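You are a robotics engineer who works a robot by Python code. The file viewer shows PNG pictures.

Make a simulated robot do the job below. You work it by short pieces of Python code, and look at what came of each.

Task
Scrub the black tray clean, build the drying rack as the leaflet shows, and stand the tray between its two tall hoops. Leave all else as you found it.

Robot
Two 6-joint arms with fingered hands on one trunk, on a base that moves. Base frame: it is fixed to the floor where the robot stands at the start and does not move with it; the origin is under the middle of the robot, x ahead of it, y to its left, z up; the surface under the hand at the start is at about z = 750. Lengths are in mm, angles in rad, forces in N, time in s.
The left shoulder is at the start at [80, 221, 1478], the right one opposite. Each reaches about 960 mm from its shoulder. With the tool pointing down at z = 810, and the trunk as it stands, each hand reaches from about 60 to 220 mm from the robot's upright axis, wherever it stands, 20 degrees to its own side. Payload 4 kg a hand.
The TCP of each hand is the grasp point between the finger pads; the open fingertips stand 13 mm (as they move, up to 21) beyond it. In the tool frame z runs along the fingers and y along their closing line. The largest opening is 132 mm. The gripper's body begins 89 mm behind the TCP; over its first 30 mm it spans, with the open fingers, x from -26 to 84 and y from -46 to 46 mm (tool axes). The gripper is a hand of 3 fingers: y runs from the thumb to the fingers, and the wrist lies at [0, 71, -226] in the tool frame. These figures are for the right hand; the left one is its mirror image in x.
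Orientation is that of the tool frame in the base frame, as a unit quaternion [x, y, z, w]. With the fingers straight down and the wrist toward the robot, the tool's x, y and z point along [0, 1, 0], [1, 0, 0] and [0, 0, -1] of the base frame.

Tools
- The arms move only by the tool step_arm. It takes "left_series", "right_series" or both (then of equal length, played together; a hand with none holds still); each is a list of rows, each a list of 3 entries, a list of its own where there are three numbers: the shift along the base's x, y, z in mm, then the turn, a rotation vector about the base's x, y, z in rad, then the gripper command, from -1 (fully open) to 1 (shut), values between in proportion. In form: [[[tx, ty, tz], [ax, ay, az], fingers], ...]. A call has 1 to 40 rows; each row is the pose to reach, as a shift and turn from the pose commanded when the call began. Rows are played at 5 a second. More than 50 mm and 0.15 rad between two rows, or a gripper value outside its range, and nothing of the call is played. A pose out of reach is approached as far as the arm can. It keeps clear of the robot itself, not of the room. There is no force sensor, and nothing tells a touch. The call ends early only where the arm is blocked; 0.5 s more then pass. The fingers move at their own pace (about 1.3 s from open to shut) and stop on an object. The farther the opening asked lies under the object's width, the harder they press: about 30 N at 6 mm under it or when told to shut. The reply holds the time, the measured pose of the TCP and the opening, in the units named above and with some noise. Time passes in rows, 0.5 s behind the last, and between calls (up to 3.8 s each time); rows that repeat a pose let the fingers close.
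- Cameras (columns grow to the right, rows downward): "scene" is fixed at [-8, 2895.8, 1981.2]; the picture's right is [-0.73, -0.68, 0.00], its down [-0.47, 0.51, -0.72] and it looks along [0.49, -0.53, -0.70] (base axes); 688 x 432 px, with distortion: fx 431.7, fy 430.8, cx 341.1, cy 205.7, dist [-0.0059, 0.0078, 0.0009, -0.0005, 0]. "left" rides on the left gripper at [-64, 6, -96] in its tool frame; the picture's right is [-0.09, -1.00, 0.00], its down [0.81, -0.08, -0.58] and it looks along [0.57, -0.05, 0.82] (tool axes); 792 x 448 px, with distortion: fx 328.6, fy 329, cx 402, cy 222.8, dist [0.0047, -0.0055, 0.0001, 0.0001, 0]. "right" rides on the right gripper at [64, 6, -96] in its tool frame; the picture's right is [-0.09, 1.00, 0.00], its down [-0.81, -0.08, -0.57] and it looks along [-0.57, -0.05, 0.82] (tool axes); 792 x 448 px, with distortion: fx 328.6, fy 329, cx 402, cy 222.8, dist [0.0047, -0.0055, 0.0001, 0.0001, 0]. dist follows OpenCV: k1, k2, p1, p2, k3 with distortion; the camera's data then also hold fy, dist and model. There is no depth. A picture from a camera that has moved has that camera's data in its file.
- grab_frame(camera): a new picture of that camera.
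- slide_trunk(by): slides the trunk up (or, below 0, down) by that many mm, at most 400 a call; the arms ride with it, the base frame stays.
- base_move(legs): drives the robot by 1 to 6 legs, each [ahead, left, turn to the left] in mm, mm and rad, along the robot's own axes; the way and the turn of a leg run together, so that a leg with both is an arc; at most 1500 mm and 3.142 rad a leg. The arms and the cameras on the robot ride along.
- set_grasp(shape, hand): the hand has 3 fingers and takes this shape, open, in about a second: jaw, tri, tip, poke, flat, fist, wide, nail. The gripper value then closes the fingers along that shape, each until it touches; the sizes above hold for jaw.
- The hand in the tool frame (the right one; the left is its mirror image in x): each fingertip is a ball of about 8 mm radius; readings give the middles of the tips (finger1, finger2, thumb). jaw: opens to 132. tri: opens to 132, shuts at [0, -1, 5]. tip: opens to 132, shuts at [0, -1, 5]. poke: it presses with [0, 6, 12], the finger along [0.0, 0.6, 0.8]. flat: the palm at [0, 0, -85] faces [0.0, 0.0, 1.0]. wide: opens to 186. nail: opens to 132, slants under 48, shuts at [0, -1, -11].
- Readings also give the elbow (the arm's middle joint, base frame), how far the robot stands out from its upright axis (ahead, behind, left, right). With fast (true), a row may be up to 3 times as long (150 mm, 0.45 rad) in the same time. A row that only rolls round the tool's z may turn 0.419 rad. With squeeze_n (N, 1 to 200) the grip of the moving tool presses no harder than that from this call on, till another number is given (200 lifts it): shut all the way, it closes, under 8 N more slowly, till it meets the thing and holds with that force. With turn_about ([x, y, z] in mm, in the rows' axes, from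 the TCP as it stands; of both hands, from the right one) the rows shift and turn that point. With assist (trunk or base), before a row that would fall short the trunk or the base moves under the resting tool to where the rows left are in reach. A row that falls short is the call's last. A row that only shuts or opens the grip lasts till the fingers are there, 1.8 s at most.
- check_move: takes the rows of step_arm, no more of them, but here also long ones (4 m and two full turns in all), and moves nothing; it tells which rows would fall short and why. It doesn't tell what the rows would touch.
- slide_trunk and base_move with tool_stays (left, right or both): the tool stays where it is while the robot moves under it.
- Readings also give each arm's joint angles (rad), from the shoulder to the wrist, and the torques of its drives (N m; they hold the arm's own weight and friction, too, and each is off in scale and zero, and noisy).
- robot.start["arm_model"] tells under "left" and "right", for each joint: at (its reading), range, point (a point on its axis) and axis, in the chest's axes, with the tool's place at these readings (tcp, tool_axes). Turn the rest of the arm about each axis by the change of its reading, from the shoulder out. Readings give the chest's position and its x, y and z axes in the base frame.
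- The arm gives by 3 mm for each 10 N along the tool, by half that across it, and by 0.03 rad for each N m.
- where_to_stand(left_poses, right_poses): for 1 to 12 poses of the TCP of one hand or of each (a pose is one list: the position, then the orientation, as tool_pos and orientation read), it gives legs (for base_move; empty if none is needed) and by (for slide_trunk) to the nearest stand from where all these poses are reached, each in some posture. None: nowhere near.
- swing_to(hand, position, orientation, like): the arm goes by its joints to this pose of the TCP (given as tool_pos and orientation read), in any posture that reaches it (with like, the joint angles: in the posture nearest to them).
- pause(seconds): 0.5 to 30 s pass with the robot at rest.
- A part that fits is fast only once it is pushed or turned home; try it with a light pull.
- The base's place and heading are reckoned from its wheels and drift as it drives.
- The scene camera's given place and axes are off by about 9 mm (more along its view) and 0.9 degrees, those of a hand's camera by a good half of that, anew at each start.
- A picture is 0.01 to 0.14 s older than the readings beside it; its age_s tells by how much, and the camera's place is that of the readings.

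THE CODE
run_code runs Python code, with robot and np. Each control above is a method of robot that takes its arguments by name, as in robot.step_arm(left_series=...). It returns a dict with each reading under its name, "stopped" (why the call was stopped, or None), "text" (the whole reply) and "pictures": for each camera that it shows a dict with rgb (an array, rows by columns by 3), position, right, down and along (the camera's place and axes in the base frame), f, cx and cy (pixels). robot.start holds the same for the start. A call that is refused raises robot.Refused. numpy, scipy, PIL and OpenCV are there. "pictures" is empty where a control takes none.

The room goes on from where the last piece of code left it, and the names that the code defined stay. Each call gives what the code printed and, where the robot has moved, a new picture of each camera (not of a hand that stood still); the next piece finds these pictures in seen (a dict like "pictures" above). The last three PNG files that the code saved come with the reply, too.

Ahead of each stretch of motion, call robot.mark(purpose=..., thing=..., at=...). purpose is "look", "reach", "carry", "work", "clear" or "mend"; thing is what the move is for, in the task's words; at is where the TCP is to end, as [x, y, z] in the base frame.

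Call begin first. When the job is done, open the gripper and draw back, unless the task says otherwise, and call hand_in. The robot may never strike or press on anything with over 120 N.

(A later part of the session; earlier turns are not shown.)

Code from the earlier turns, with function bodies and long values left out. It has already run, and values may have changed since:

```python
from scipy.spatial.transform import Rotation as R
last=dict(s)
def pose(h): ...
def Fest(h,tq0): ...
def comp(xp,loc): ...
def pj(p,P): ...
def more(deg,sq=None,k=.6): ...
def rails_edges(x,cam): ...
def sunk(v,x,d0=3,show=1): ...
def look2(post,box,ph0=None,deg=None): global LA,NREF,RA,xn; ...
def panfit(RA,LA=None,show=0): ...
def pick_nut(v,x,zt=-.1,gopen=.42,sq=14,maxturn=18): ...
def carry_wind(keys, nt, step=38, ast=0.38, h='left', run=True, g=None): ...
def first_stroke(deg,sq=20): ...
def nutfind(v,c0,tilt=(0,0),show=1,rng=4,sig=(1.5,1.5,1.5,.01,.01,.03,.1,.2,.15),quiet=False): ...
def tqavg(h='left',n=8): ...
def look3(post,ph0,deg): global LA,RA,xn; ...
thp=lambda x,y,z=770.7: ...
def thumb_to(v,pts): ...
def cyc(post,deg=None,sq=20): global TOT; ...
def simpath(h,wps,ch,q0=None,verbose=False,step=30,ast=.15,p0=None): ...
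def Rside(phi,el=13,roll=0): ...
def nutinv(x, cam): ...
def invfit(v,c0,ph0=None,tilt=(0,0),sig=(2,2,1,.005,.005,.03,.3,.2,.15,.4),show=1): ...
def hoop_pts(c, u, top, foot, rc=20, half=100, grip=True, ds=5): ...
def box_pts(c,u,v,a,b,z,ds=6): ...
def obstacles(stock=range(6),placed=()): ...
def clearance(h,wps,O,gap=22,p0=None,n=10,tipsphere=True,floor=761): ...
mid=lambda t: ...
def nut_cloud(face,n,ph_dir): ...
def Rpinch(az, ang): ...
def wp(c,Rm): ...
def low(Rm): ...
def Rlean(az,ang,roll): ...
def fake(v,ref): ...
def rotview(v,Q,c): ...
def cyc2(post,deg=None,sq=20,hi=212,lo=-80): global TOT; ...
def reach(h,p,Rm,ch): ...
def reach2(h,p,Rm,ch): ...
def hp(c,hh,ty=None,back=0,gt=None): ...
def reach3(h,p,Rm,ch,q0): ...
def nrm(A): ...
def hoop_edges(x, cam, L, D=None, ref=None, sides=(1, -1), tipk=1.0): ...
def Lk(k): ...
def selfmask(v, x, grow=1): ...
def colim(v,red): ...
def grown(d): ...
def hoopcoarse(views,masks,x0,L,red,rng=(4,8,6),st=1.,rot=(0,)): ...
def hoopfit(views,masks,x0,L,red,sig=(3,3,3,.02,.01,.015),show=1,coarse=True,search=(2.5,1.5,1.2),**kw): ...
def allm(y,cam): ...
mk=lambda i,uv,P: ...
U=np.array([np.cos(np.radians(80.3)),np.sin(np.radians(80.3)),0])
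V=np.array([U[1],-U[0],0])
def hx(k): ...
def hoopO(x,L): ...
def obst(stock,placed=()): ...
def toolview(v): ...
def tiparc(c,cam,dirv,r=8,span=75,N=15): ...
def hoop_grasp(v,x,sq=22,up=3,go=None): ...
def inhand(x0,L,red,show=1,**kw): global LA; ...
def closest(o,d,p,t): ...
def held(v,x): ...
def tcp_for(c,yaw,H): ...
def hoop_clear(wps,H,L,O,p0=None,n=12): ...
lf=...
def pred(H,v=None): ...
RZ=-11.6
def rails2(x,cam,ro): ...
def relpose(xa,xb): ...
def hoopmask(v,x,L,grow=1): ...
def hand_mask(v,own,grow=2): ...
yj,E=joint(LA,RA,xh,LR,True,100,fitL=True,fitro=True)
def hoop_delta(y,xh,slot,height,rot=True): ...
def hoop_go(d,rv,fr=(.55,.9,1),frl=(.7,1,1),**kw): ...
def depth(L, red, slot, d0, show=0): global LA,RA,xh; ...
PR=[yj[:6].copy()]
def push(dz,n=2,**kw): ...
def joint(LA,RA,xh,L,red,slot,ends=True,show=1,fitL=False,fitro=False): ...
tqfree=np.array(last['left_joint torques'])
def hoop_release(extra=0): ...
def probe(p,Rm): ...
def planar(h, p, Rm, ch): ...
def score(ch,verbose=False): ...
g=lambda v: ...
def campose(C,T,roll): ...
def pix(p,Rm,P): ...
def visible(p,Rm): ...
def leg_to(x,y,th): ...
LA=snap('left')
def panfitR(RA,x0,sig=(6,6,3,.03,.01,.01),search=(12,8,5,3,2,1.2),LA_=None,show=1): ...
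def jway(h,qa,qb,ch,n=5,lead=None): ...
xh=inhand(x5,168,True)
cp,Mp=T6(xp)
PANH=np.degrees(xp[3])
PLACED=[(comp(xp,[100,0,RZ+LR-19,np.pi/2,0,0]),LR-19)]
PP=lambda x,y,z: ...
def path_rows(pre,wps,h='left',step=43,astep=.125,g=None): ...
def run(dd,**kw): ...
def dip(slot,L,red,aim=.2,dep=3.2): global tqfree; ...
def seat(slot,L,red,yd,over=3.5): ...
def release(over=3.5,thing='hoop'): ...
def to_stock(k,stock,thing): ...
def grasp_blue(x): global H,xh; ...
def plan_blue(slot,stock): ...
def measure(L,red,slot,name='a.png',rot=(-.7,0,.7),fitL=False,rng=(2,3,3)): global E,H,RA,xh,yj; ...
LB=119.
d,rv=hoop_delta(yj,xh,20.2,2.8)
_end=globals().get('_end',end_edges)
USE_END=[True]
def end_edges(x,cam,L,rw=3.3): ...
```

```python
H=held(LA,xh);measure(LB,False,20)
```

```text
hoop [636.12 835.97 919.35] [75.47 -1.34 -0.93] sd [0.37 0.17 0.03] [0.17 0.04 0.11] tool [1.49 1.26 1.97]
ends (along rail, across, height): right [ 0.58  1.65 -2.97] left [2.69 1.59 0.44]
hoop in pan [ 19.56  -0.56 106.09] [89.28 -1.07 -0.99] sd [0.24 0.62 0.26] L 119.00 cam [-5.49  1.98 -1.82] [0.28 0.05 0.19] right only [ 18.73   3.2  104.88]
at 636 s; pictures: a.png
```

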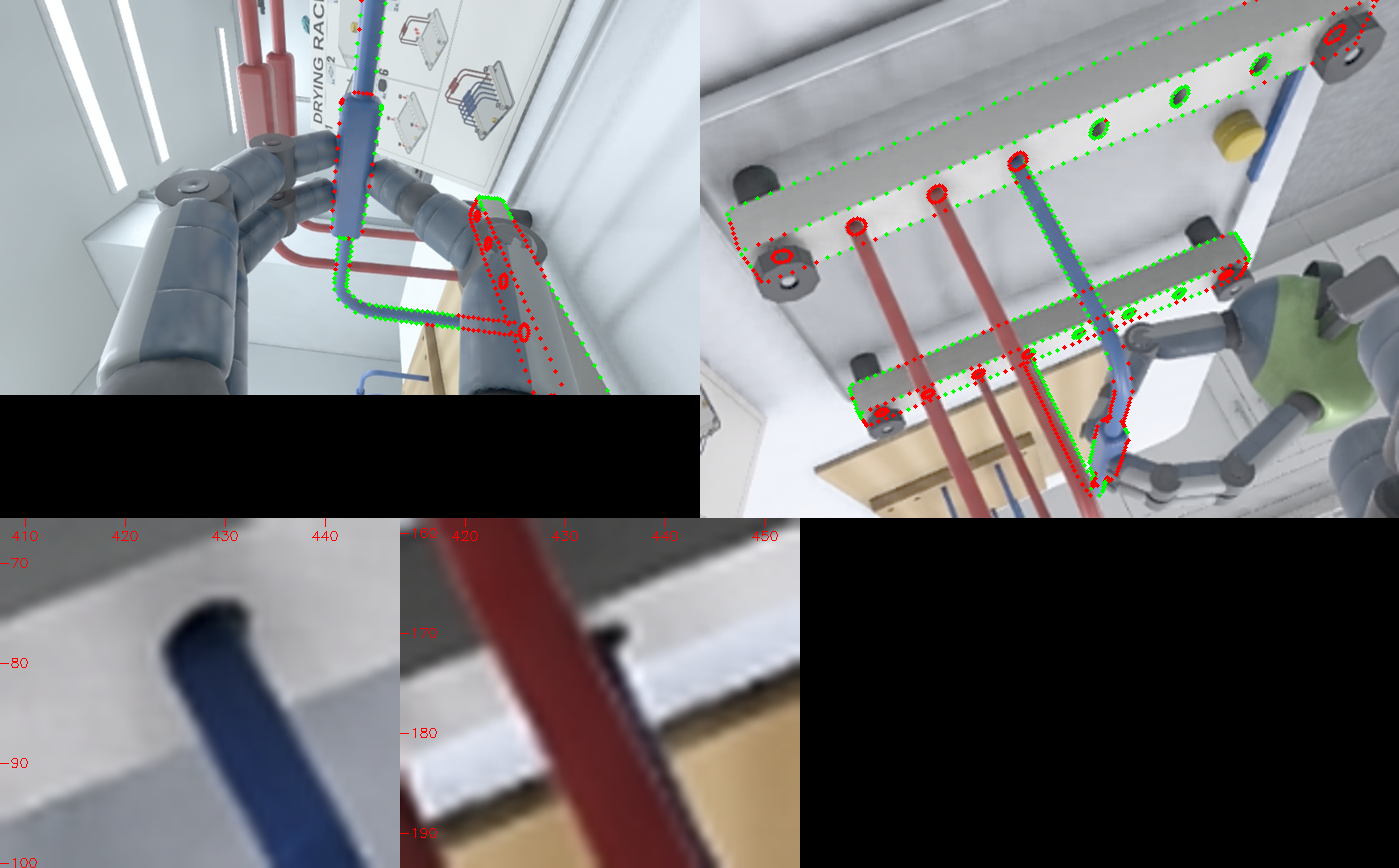

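```python
rv=np.radians(1.0*Mp[:,1]+[0,0,1.0]);d=Mp@[0,-.8,1.5]
hoop_go(d,rv,fr=(1,1),frl=(.5,1));print(Fest('left',tqfree)[0]);measure(LB,False,20,rot=(-1,0,1,2))
```

```text
move [-0.19 -0.78  1.5 ] [0.23 0.97 1.  ]
F [ 0.27  0.55 -2.02] [[-12.0, 14.2, 4.0], [12.4, 14.1, 3.6], [-1.0, -12.8, 3.4]]
[-2.52 -0.65  1.64]
hoop [638.7 834.1 918.4] [76.08 -1.46 -0.61] sd [0.38 0.2  0.03] [0.16 0.03 0.11] tool [1.21 1.15 2.76]
ends (along rail, across, height): right [ 0.57  1.84 -2.9 ] left [2.65 1.79 0.56]
hoop in pan [ 20.3   -0.41 106.2 ] [89.29 -1.09 -0.62] sd [0.24 0.62 0.27] L 119.00 cam [-3.94  0.79 -2.93] [0.4  0.01 0.29] right only [ 19.68   2.44 105.15]
at 637 s; pictures: scene, a.png
```

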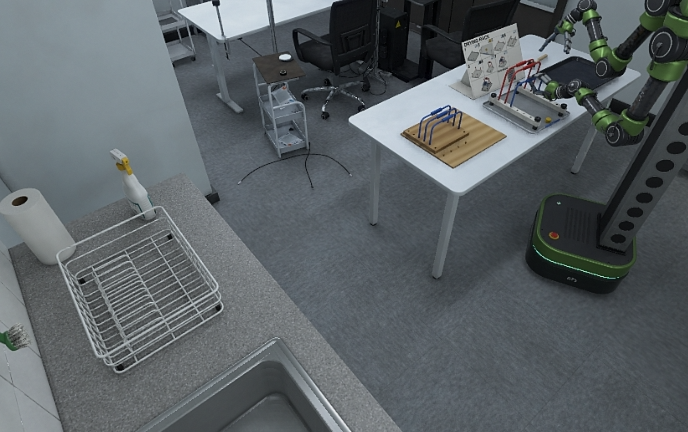

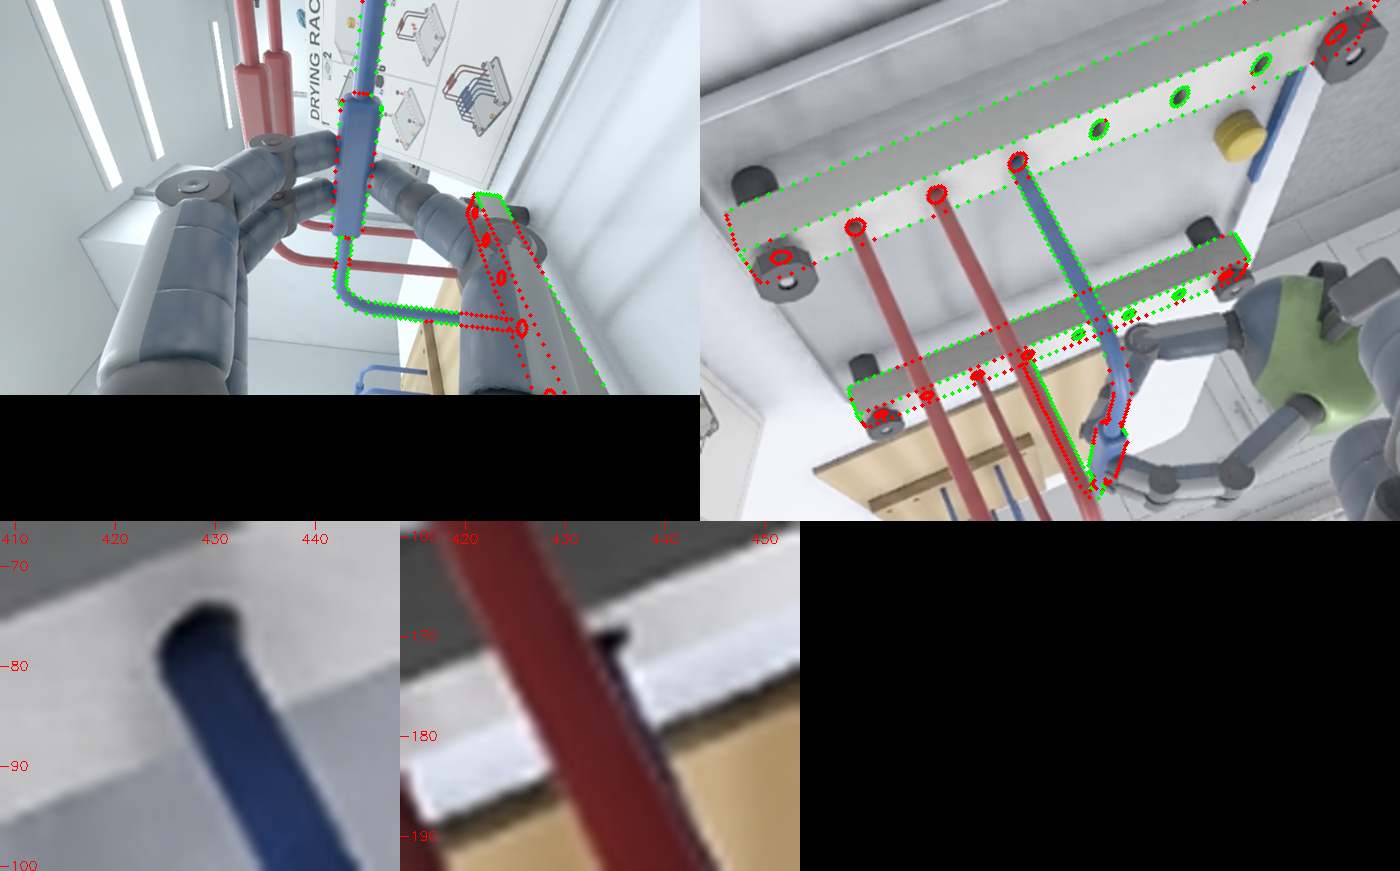

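```python
rv=np.radians(.55*Mp[:,0]+[0,0,.25]);d=Mp@[-.3,-.9,.9]
hoop_go(d,rv,fr=(.6,1),frl=(.6,1));print(Fest('left',tqfree)[0]);measure(LB,False,20,rot=(-1,0,1,2))
```

```text
move [-0.5 -0.8  0.9] [ 0.53 -0.13  0.25]
F [ 1.69 -0.09 -2.04] [[-12.0, 14.2, 4.0], [12.4, 14.1, 3.6], [-1.0, -12.8, 3.4]]
[-0.82 -0.75 -0.41]
hoop [637.82 834.88 918.38] [75.98 -1.36 -1.01] sd [0.37 0.16 0.03] [0.16 0.03 0.11] tool [1.31 0.99 2.89]
ends (along rail, across, height): right [ 0.58  1.76 -3.05] left [2.55 1.7  0.47]
hoop in pan [ 19.42  -0.52 106.07] [89.32 -1.11 -1.02] sd [0.24 0.62 0.28] L 119.00 cam [-4.14  1.24 -2.72] [0.3  0.05 0.13] right only [ 19.05   1.26 105.33]
at 637 s; pictures: scene, left, a.png
```

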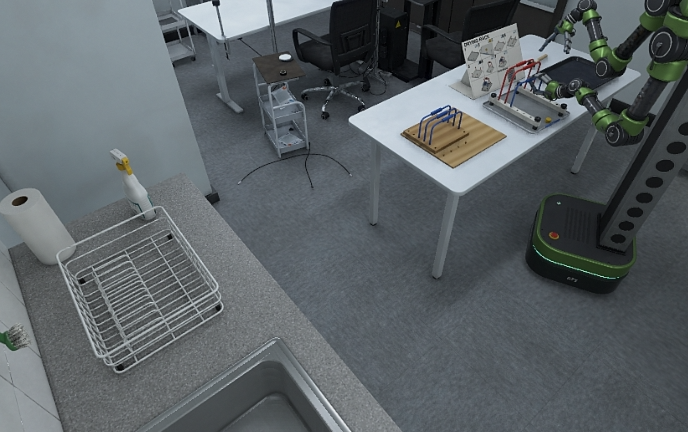

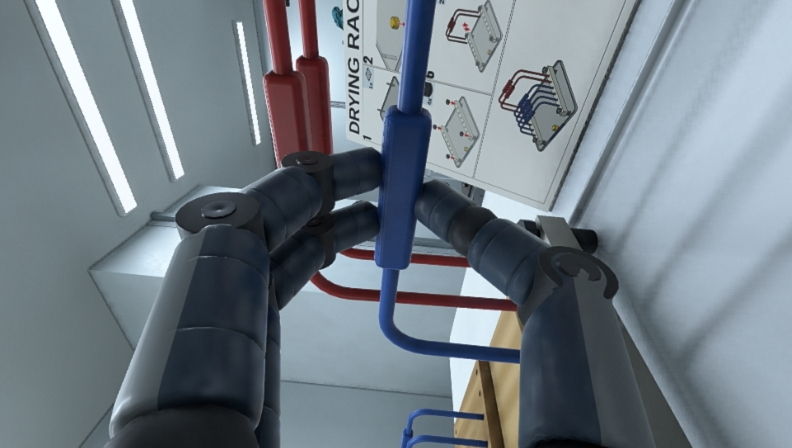

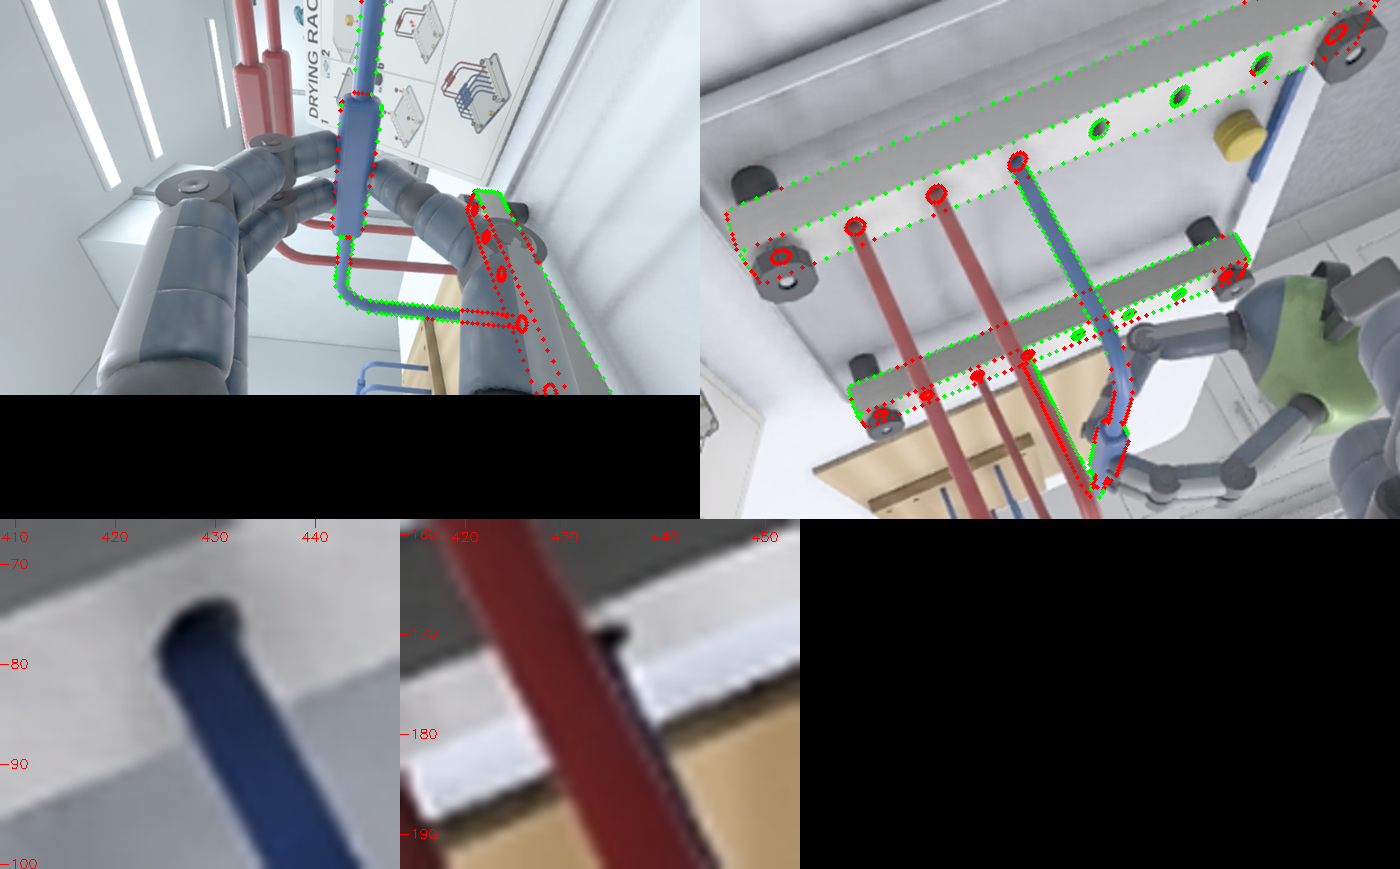

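```python
Rb=LA['tR'].copy();rv=np.radians(.45*Mp[:,0]+[0,0,.4]);d=Mp@[0,-1.0,1.2]
hoop_go(d,rv,fr=(.6,1),frl=(.6,1));print(Fest('left',tqfree)[0]);measure(LB,False,20,rot=(-1,0,1,2));print(np.degrees(Mp.T@R.from_matrix(LA['tR']@Rb.T).as_rotvec()))
```

```text
move [-0.23 -0.97  1.2 ] [ 0.44 -0.11  0.4 ]
F [-0.53  1.99 -0.12] [[-12.1, 12.6, 4.2], [12.4, 14.1, 3.6], [-0.5, -15.2, 2.5]]
[-1.32  1.23 -0.55]
hoop [637.6  833.99 919.89] [76.87 -1.68  0.26] sd [0.4  0.22 0.03] [0.17 0.03 0.12] tool [1.6  0.93 2.11]
ends (along rail, across, height): right [ 0.54  1.26 -2.87] left [-1.75  1.19  1.37]
hoop in pan [ 19.86  -1.48 106.62] [90.54 -1.32  0.21] sd [0.24 0.61 0.3 ] L 119.00 cam [-4.74  0.71 -1.86] [0.34 0.05 0.16] right only [ 19.15   1.74 105.34]
[ 0.5  -0.06  0.52]
at 638 s; pictures: scene, left, a.png
```

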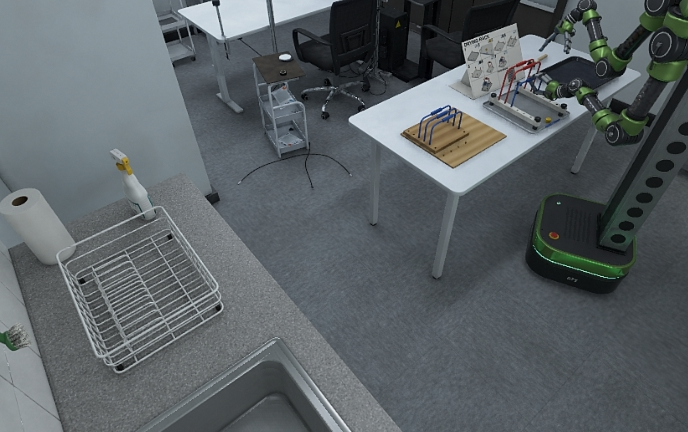

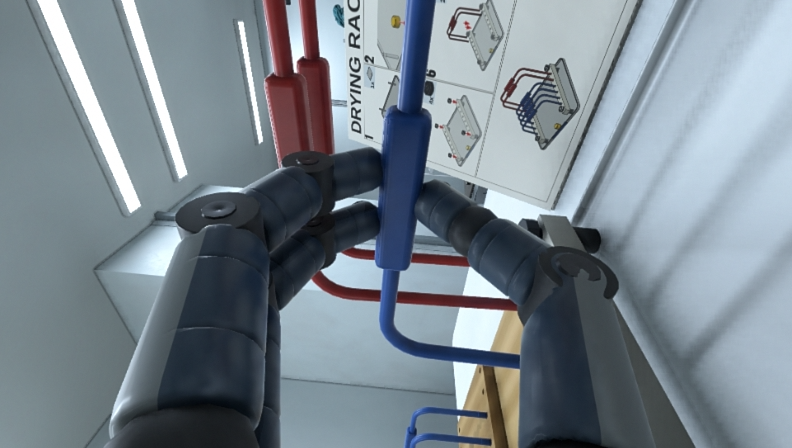

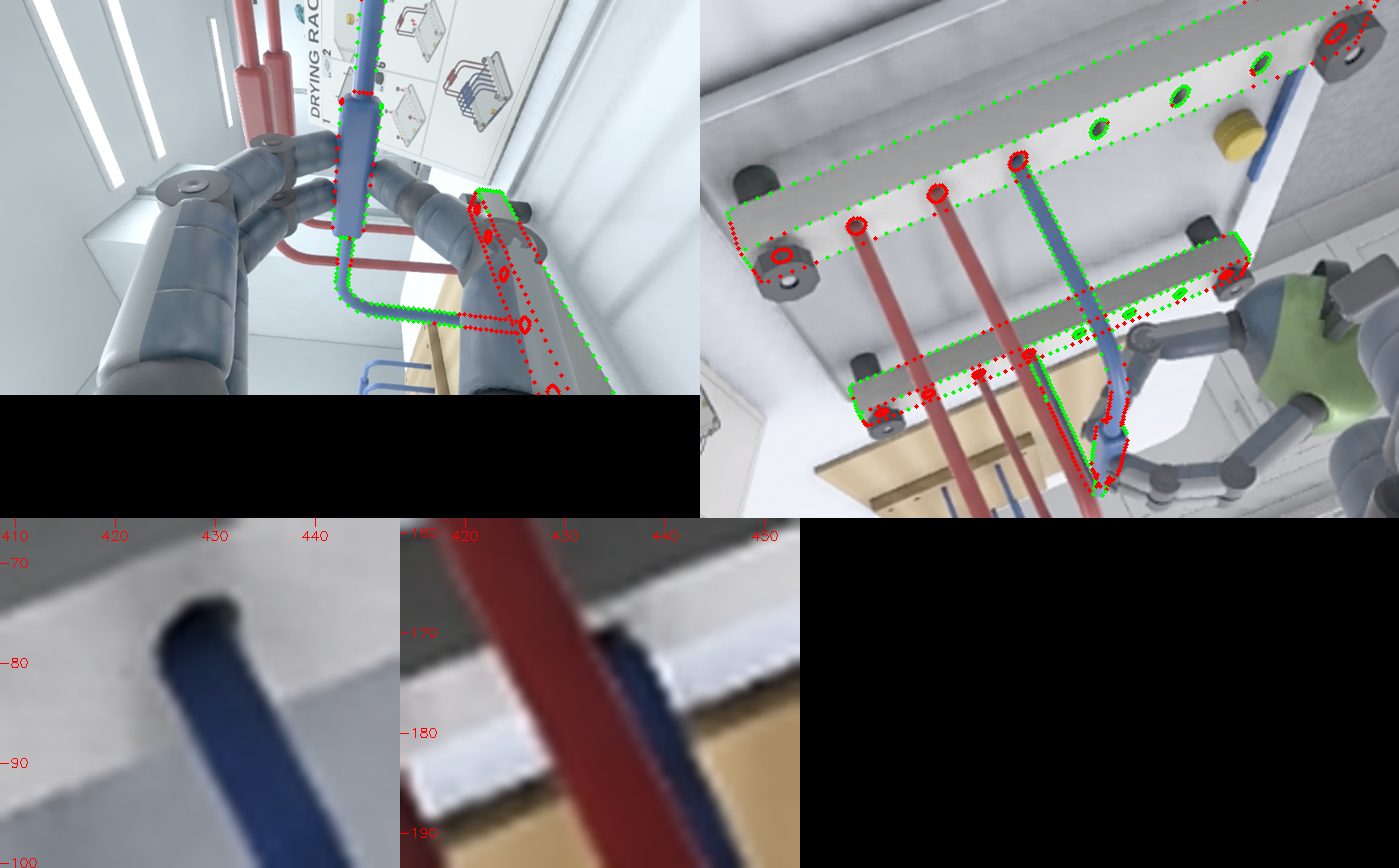

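```python
rv=np.radians([0,0,-.55]);d=Mp@[.95,-.4,0]
hoop_go(d,rv,fr=(1,),frl=(1,));measure(LB,False,20)
```

```text
move [ 0.83 -0.61  0.  ] [ 0.    0.   -0.55]
F [ 0.43 -2.59 -0.61] [[-12.4, 13.6, 3.0], [12.4, 14.1, 3.6], [-0.5, -15.2, 2.5]]
hoop [637.63 834.77 919.69] [76.49 -1.73  0.23] sd [0.38 0.18 0.03] [0.17 0.03 0.12] tool [1.75 0.9  2.22]
ends (along rail, across, height): right [ 0.63  0.97 -2.58] left [-0.57  0.91  1.64]
hoop in pan [ 20.49  -1.75 106.9 ] [90.23 -1.31  0.21] sd [0.24 0.64 0.33] L 119.00 cam [-5.67  1.48 -2.3 ] [ 0.4  -0.02  0.05] right only [ 19.77   1.42 105.66]
at 638 s; pictures: scene, a.png
```

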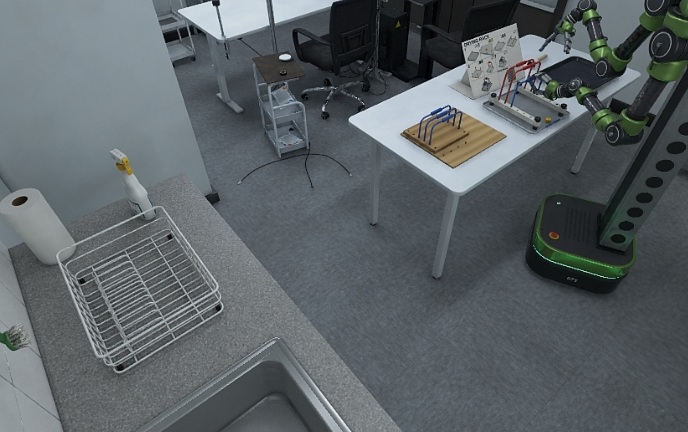

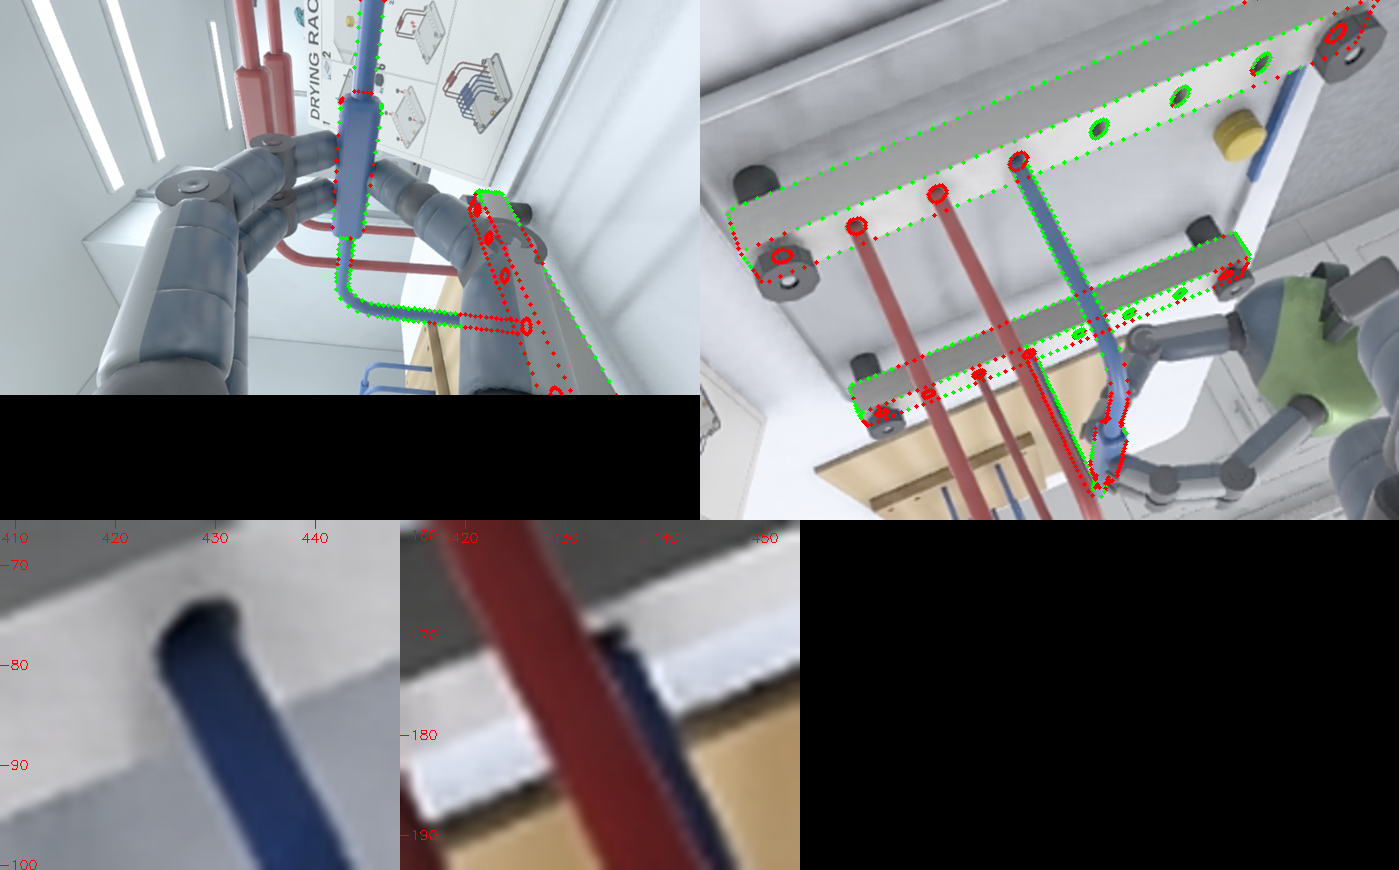

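```python
rv=np.radians(-.8*Mp[:,0]+[0,0,-.12]);d=Mp@[.25,.7,-3.2]
hoop_go(d,rv,fr=(.3,.65,1),frl=(.5,.9,1));print(Fest('left',tqfree)[0]);measure(LB,False,20)
```

```text
move [ 0.41  0.62 -3.2 ] [-0.78  0.19 -0.12]
F [-2.97  1.91  1.38] [[-12.4, 13.6, 3.0], [12.4, 12.7, 4.4], [-0.5, -15.2, 2.5]]
[-3.87  0.54  0.22]
hoop [639.13 834.55 916.84] [76.34 -0.61  0.33] sd [0.36 0.19 0.03] [0.17 0.03 0.11] tool [1.84 0.85 2.3 ]
ends (along rail, across, height): right [ 0.51 -0.69 -4.04] left [-0.08 -0.7  -3.35]
hoop in pan [ 20.63  -1.28 103.7 ] [90.06 -0.29  0.19] sd [0.24 0.57 0.27] L 119.00 cam [-3.66  1.4  -1.94] [0.37 0.1  0.15] right only [ 19.92   1.91 102.61]
at 639 s; pictures: scene, left, a.png
```

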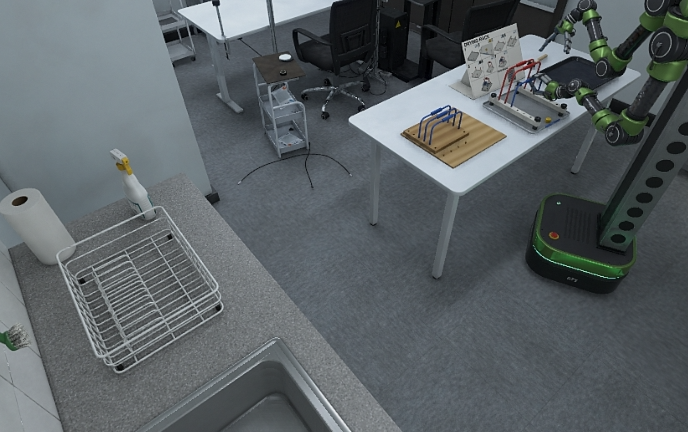

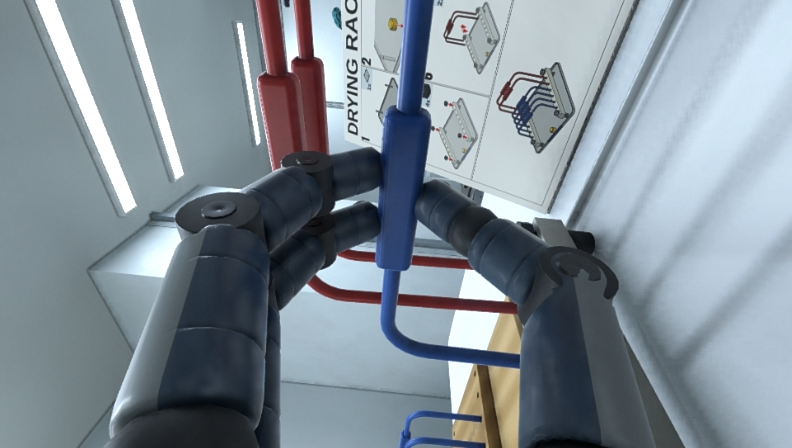

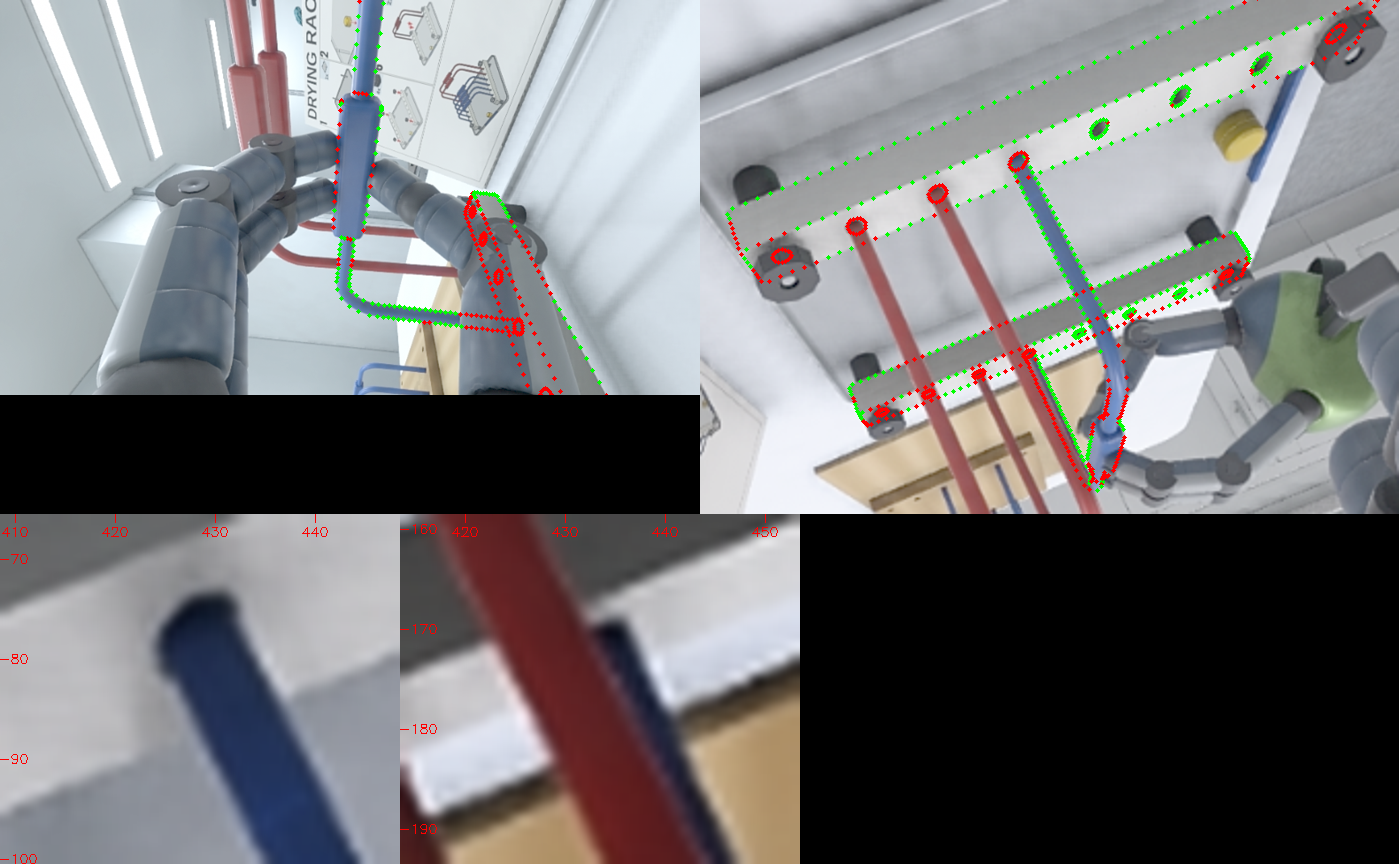

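```python
yd=seat(20,LB,False,[0,0,3.7,0,0,np.radians(.2)])
```

```text
F [-1.    2.69  4.57] [[-12.4, 13.6, 3.0], [12.1, 13.4, 4.1], [0.0, -12.3, 3.4]]
hoop [639.04 835.61 902.29] [76.25  0.01  0.3 ] sd [0.37 0.2  0.03] [0.18 0.03 0.12] tool [2.29 1.35 2.5 ]
depth 19.1 (right 18.9 left 19.3) off [-0.08  0.08] lean 0.23 pan [621.98 838.93 815.89] [-13.56   0.16  -0.06]
at 641 s; pictures: scene, left, a.png
```

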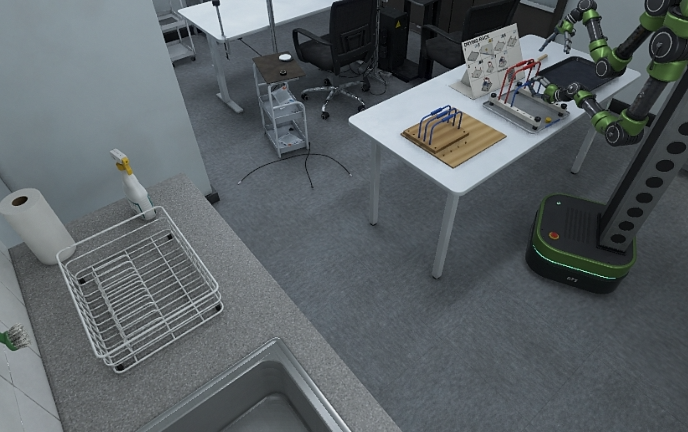

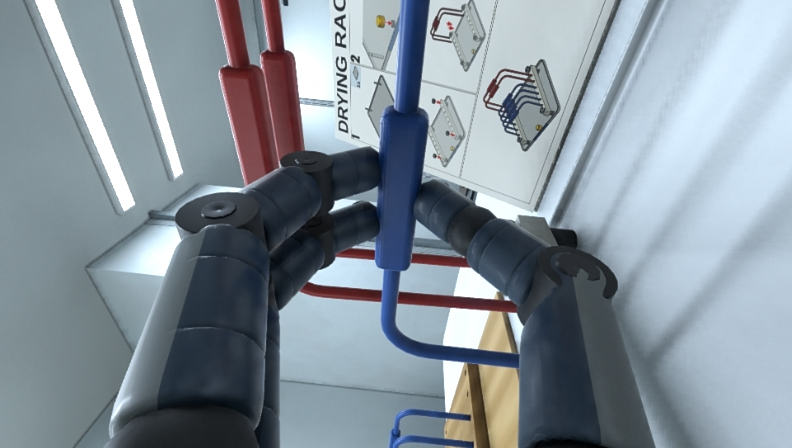

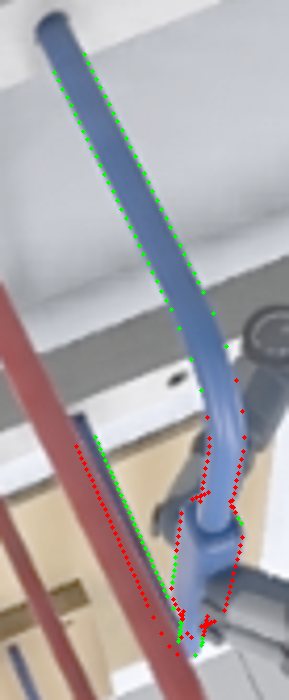

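```python
release(thing='first blue hoop');PLACED.append((comp(PR[0],[20,0,RZ+LB-19,np.pi/2,0,0]),LB-19))
HB=[np.array([757.6,1342.8,0])+k*35.1*V for k in range(6)];ZS=[877.4]*4+[947.3]*2
xb=to_stock(1,[1,2,3],'second blue hoop')
o=LA['tR'].T@(xb[:3]-LA['tp']);assert abs(o[0]-2)<5 and abs(o[1])<5 and 24<o[2]<36
grasp_blue(xb);dd=plan_blue(-20,[2,3])
```

```text
((np.float64(17.1), np.float64(0.8), [0.0, -20.0, -108.0], [513.0, 969.0, 812.0]), np.float64(71.3))
((np.float64(28.2), np.float64(1.0), [0.0, -24.0, 4.0], [775.0, 1238.0, 853.0]), np.float64(55.2))
((np.float64(16.4), np.float64(1.0), [-12.0, 23.0, 5.0], [786.0, 1322.0, 882.0]), np.float64(51.2))
left [ 764.1 1339.4  875.5] head 80.3 z [0.983, -0.167, 0.082] gap 28.4 q [0.265, 0.312, 0.0, 1.173, 0.813, -0.864, -1.087] tq [-0.52, 15.64, -0.26, 6.26, 0.9, 0.15, -0.05]
hoop [ 792.19 1335.83  878.36] [79.91  0.03  0.12] sd [0.54 0.11 0.04] [0.25 0.04 0.11] tool [ 2.33  2.36 30.05]
move [25.53 -4.13  3.35] [ 0.02  0.11 -0.14]
left [ 790.3 1335.3  878.3] head 80.4 z [0.983, -0.166, 0.083] gap 18.5 q [0.229, 0.375, 0.0, 1.089, 0.808, -0.826, -1.073] tq [-0.92, 16.02, -0.3, 6.65, 0.9, 0.19, -0.09]
[[-12.5, 14.1, 3.6], [12.0, 14.1, 4.0], [0.2, -13.5, 1.8]]
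hoop [ 790.43 1336.08  879.2 ] [80.04 -0.01 -0.32] sd [0.36 0.19 0.03] [0.17 0.03 0.12] tool [1.38 1.4  1.81]
hoop (11.8, 0.04, [772.0, 1239.0, 779.0])
hoop (30.8, 0.04, [793.0, 1397.0, 779.0])
hoop (24.1, 0.68, [628.0, 928.0, 805.0])
hoop (20.6, 1.0, [582.0, 760.0, 805.0])
hoop (5.8, 1.0, [578.0, 745.0, 805.0])
((np.float64(20.2), np.float64(0.1), [0.0, -14.0, 4.0], [823.0, 1328.0, 873.0]), np.float64(63.4))
((np.float64(49.9), np.float64(0.1), [0.0, -14.0, 4.0], [818.0, 1300.0, 882.0]), np.float64(112.7))
((np.float64(68.2), np.float64(1.0), [0.0, -14.0, 4.0], [665.0, 927.0, 893.0]), np.float64(130.9))
((np.float64(30.6), np.float64(1.0), [0.0, -14.0, 4.0], [645.0, 858.0, 908.0]), np.float64(124.8))
((np.float64(24.9), np.float64(1.0), [0.0, -14.0, 4.0], [639.0, 835.0, 908.0]), np.float64(112.8))
19 every row is in reach
left fingertips at the last pose, as now bent (base frame): [[603.0, 831.0, 947.0], [608.0, 855.0, 947.0], [605.0, 843.0, 920.0]
at 648 s; pictures: scene, left, a.png
```

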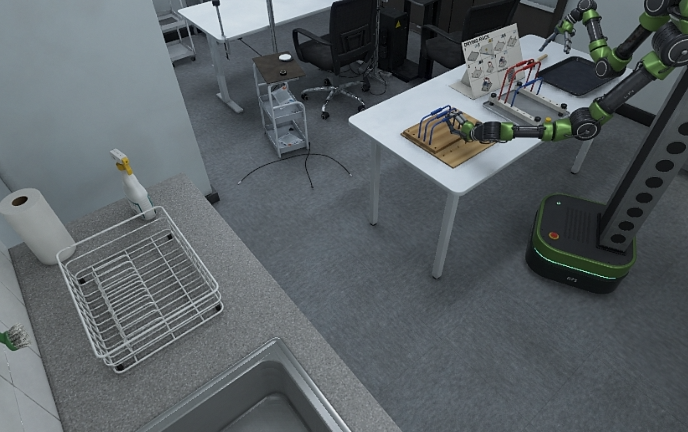

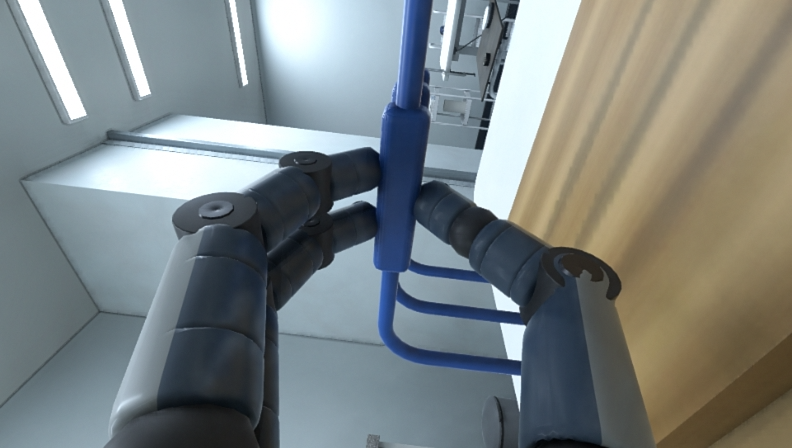

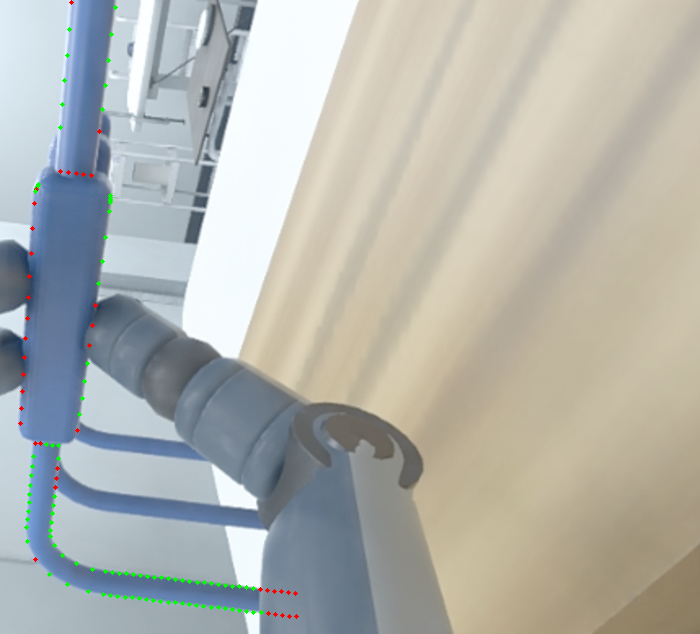

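```python
OFF=np.array([-3.,3.5,-3.])
def plan_blue(slot,stock,py=270):
    c=xh[:3];pc=Mp.T@(c-cp);top=LB+30
    w=[tcp_for(c+[0,0,52]-30*U-8*V,80.4,H),tcp_for(PP(min(pc[0]-15,slot+(pc[0]-slot)*.25),py,top),78,H),tcp_for(PP(slot-3,150,top-2)+OFF*.5,PANH+90,H),tcp_for(PP(slot-1,25,LB+22)+OFF,PANH+90.4,H),tcp_for(PP(slot,0,LB+11)+OFF,PANH+90.4,H)]
    O=np.vstack([obst(stock,PLACED),lf]);p0,R0=pose('left');hoop_clear(w,H,LB,O,n=25,p0=(p0+[0,0,33],R0));clearance('left',w,O,gap=12)
    dd=path_rows([[0,0,z] for z in(4,11,21,33)],w,step=41);print(len(dd['left_series']),robot.check_move(**dd)['text'][:150]);return dd
dd=plan_blue(-20,[2,3])
robot.mark(purpose='carry',thing='second blue hoop',at=list(map(float,tcp_for(PP(-20,0,LB-19),PANH+90,H)[0])))
run(dd);print(last['left_fingertips']);USE_END[0]=True;measure(LB,False,-20,rot=(-3,-1.5,0,1.5,3,4.5),rng=(7,3,3))
```

```text
hoop (11.8, 0.04, [772.0, 1239.0, 779.0])
hoop (30.8, 0.04, [793.0, 1397.0, 779.0])
hoop (23.2, 0.72, [623.0, 929.0, 805.0])
hoop (19.6, 1.0, [623.0, 956.0, 805.0])
hoop (3.7, 1.0, [579.0, 750.0, 805.0])
((np.float64(20.2), np.float64(0.1), [0.0, -14.0, 4.0], [823.0, 1328.0, 873.0]), np.float64(63.4))
((np.float64(49.9), np.float64(0.1), [0.0, -14.0, 4.0], [818.0, 1300.0, 882.0]), np.float64(112.7))
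((np.float64(69.3), np.float64(1.0), [0.0, -14.0, 4.0], [665.0, 927.0, 893.0]), np.float64(129.4))
((np.float64(32.5), np.float64(1.0), [0.0, -14.0, 4.0], [646.0, 862.0, 908.0]), np.float64(121.8))
((np.float64(28.1), np.float64(1.0), [0.0, -14.0, 4.0], [640.0, 839.0, 908.0]), np.float64(110.8))
19 every row is in reach
left fingertips at the last pose, as now bent (base frame): [[600.0, 835.0, 945.0], [605.0, 858.0, 945.0], [602.0, 847.0, 918.0]
left [601.2 845.9 931.3] head 77.0 z [0.972, -0.224, 0.076] gap 18.5 q [-1.016, -0.138, 0.0, 1.881, -0.497, -0.915, 0.611] tq [-1.02, 7.84, -0.39, 7.48, -0.17, 0.56, -0.14]
[[-12.5, 14.1, 3.6], [12.0, 14.1, 4.0], [0.2, -13.5, 1.8]]
hoop [599.1  846.88 930.93] [76.24 -0.43  0.63] sd [0.43 0.21 0.03] [0.18 0.03 0.12] tool [0.5  1.27 0.96]
ends (along rail, across, height): right [0.23 0.83 9.93] left [-1.34  0.83 11.05]
hoop in pan [-19.27  -0.   117.89] [90.34 -0.42  0.61] sd [0.25 0.36 0.23] L 119.01 cam [-3.85  2.51 -2.69] [ 0.04 -0.16 -0.05] right only [-19.54   0.3  117.63]
at 652 s; pictures: scene, left, a.png
```

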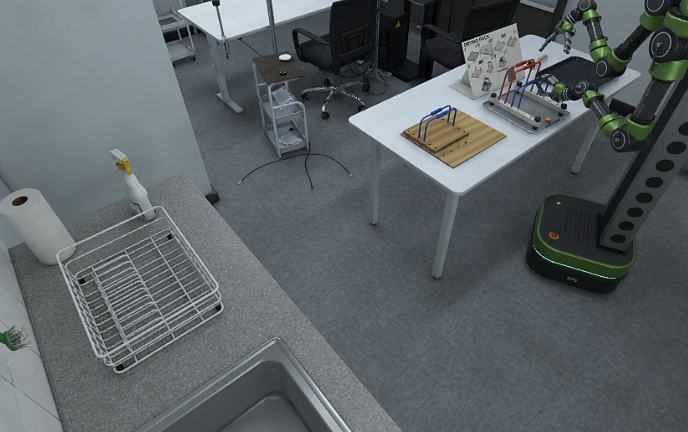

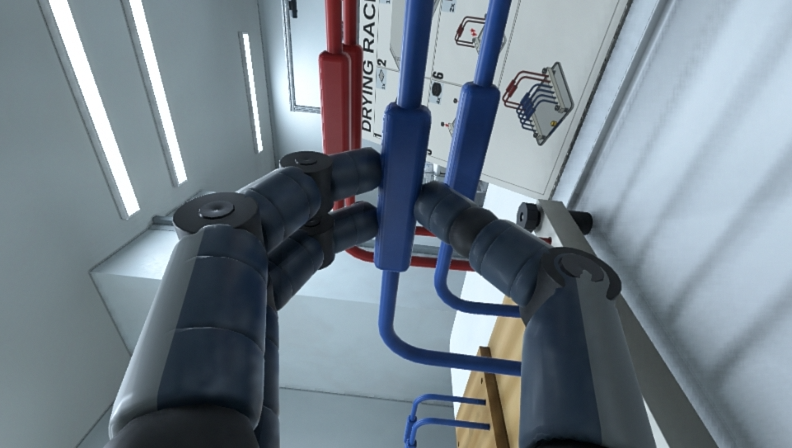

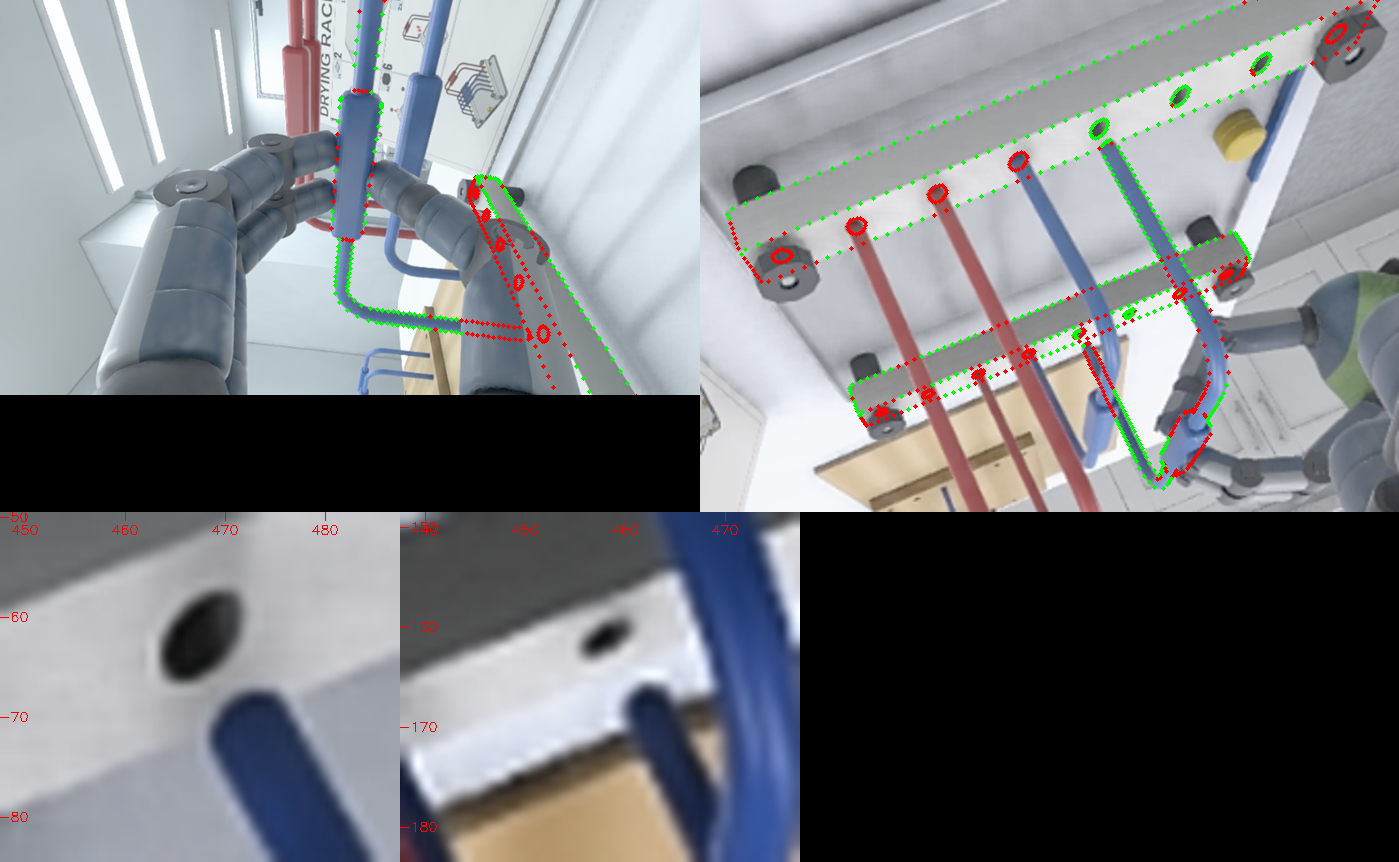

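```python
d,rv=hoop_delta(yj,xh,-19.8,4.2,rot='yaw');hoop_go(d,rv,fr=(.5,1),frl=(.8,1));USE_END[0]=False;measure(LB,False,-20)
```

```text
move [ 0.52 -0.99 -6.29] [-0.   -0.   -0.45]
F [-0.87  0.52  1.27] [[-12.5, 14.1, 3.6], [12.0, 14.1, 4.0], [0.2, -13.5, 1.8]]
hoop [599.51 845.33 924.55] [76.28 -0.38  0.57] sd [0.37 0.15 0.03] [0.18 0.03 0.12] tool [0.23 1.27 0.96]
ends (along rail, across, height): right [0.31 1.04 3.61] left [-0.58  1.03  4.03]
hoop in pan [-19.03   0.61 111.21] [90.14 -0.22  0.53] sd [0.27 0.56 0.25] L 119.00 cam [-3.06  1.41 -2.44] [ 0.17 -0.04  0.12] right only [-20.06   3.69 110.41]
at 653 s; pictures: scene, left, a.png
```

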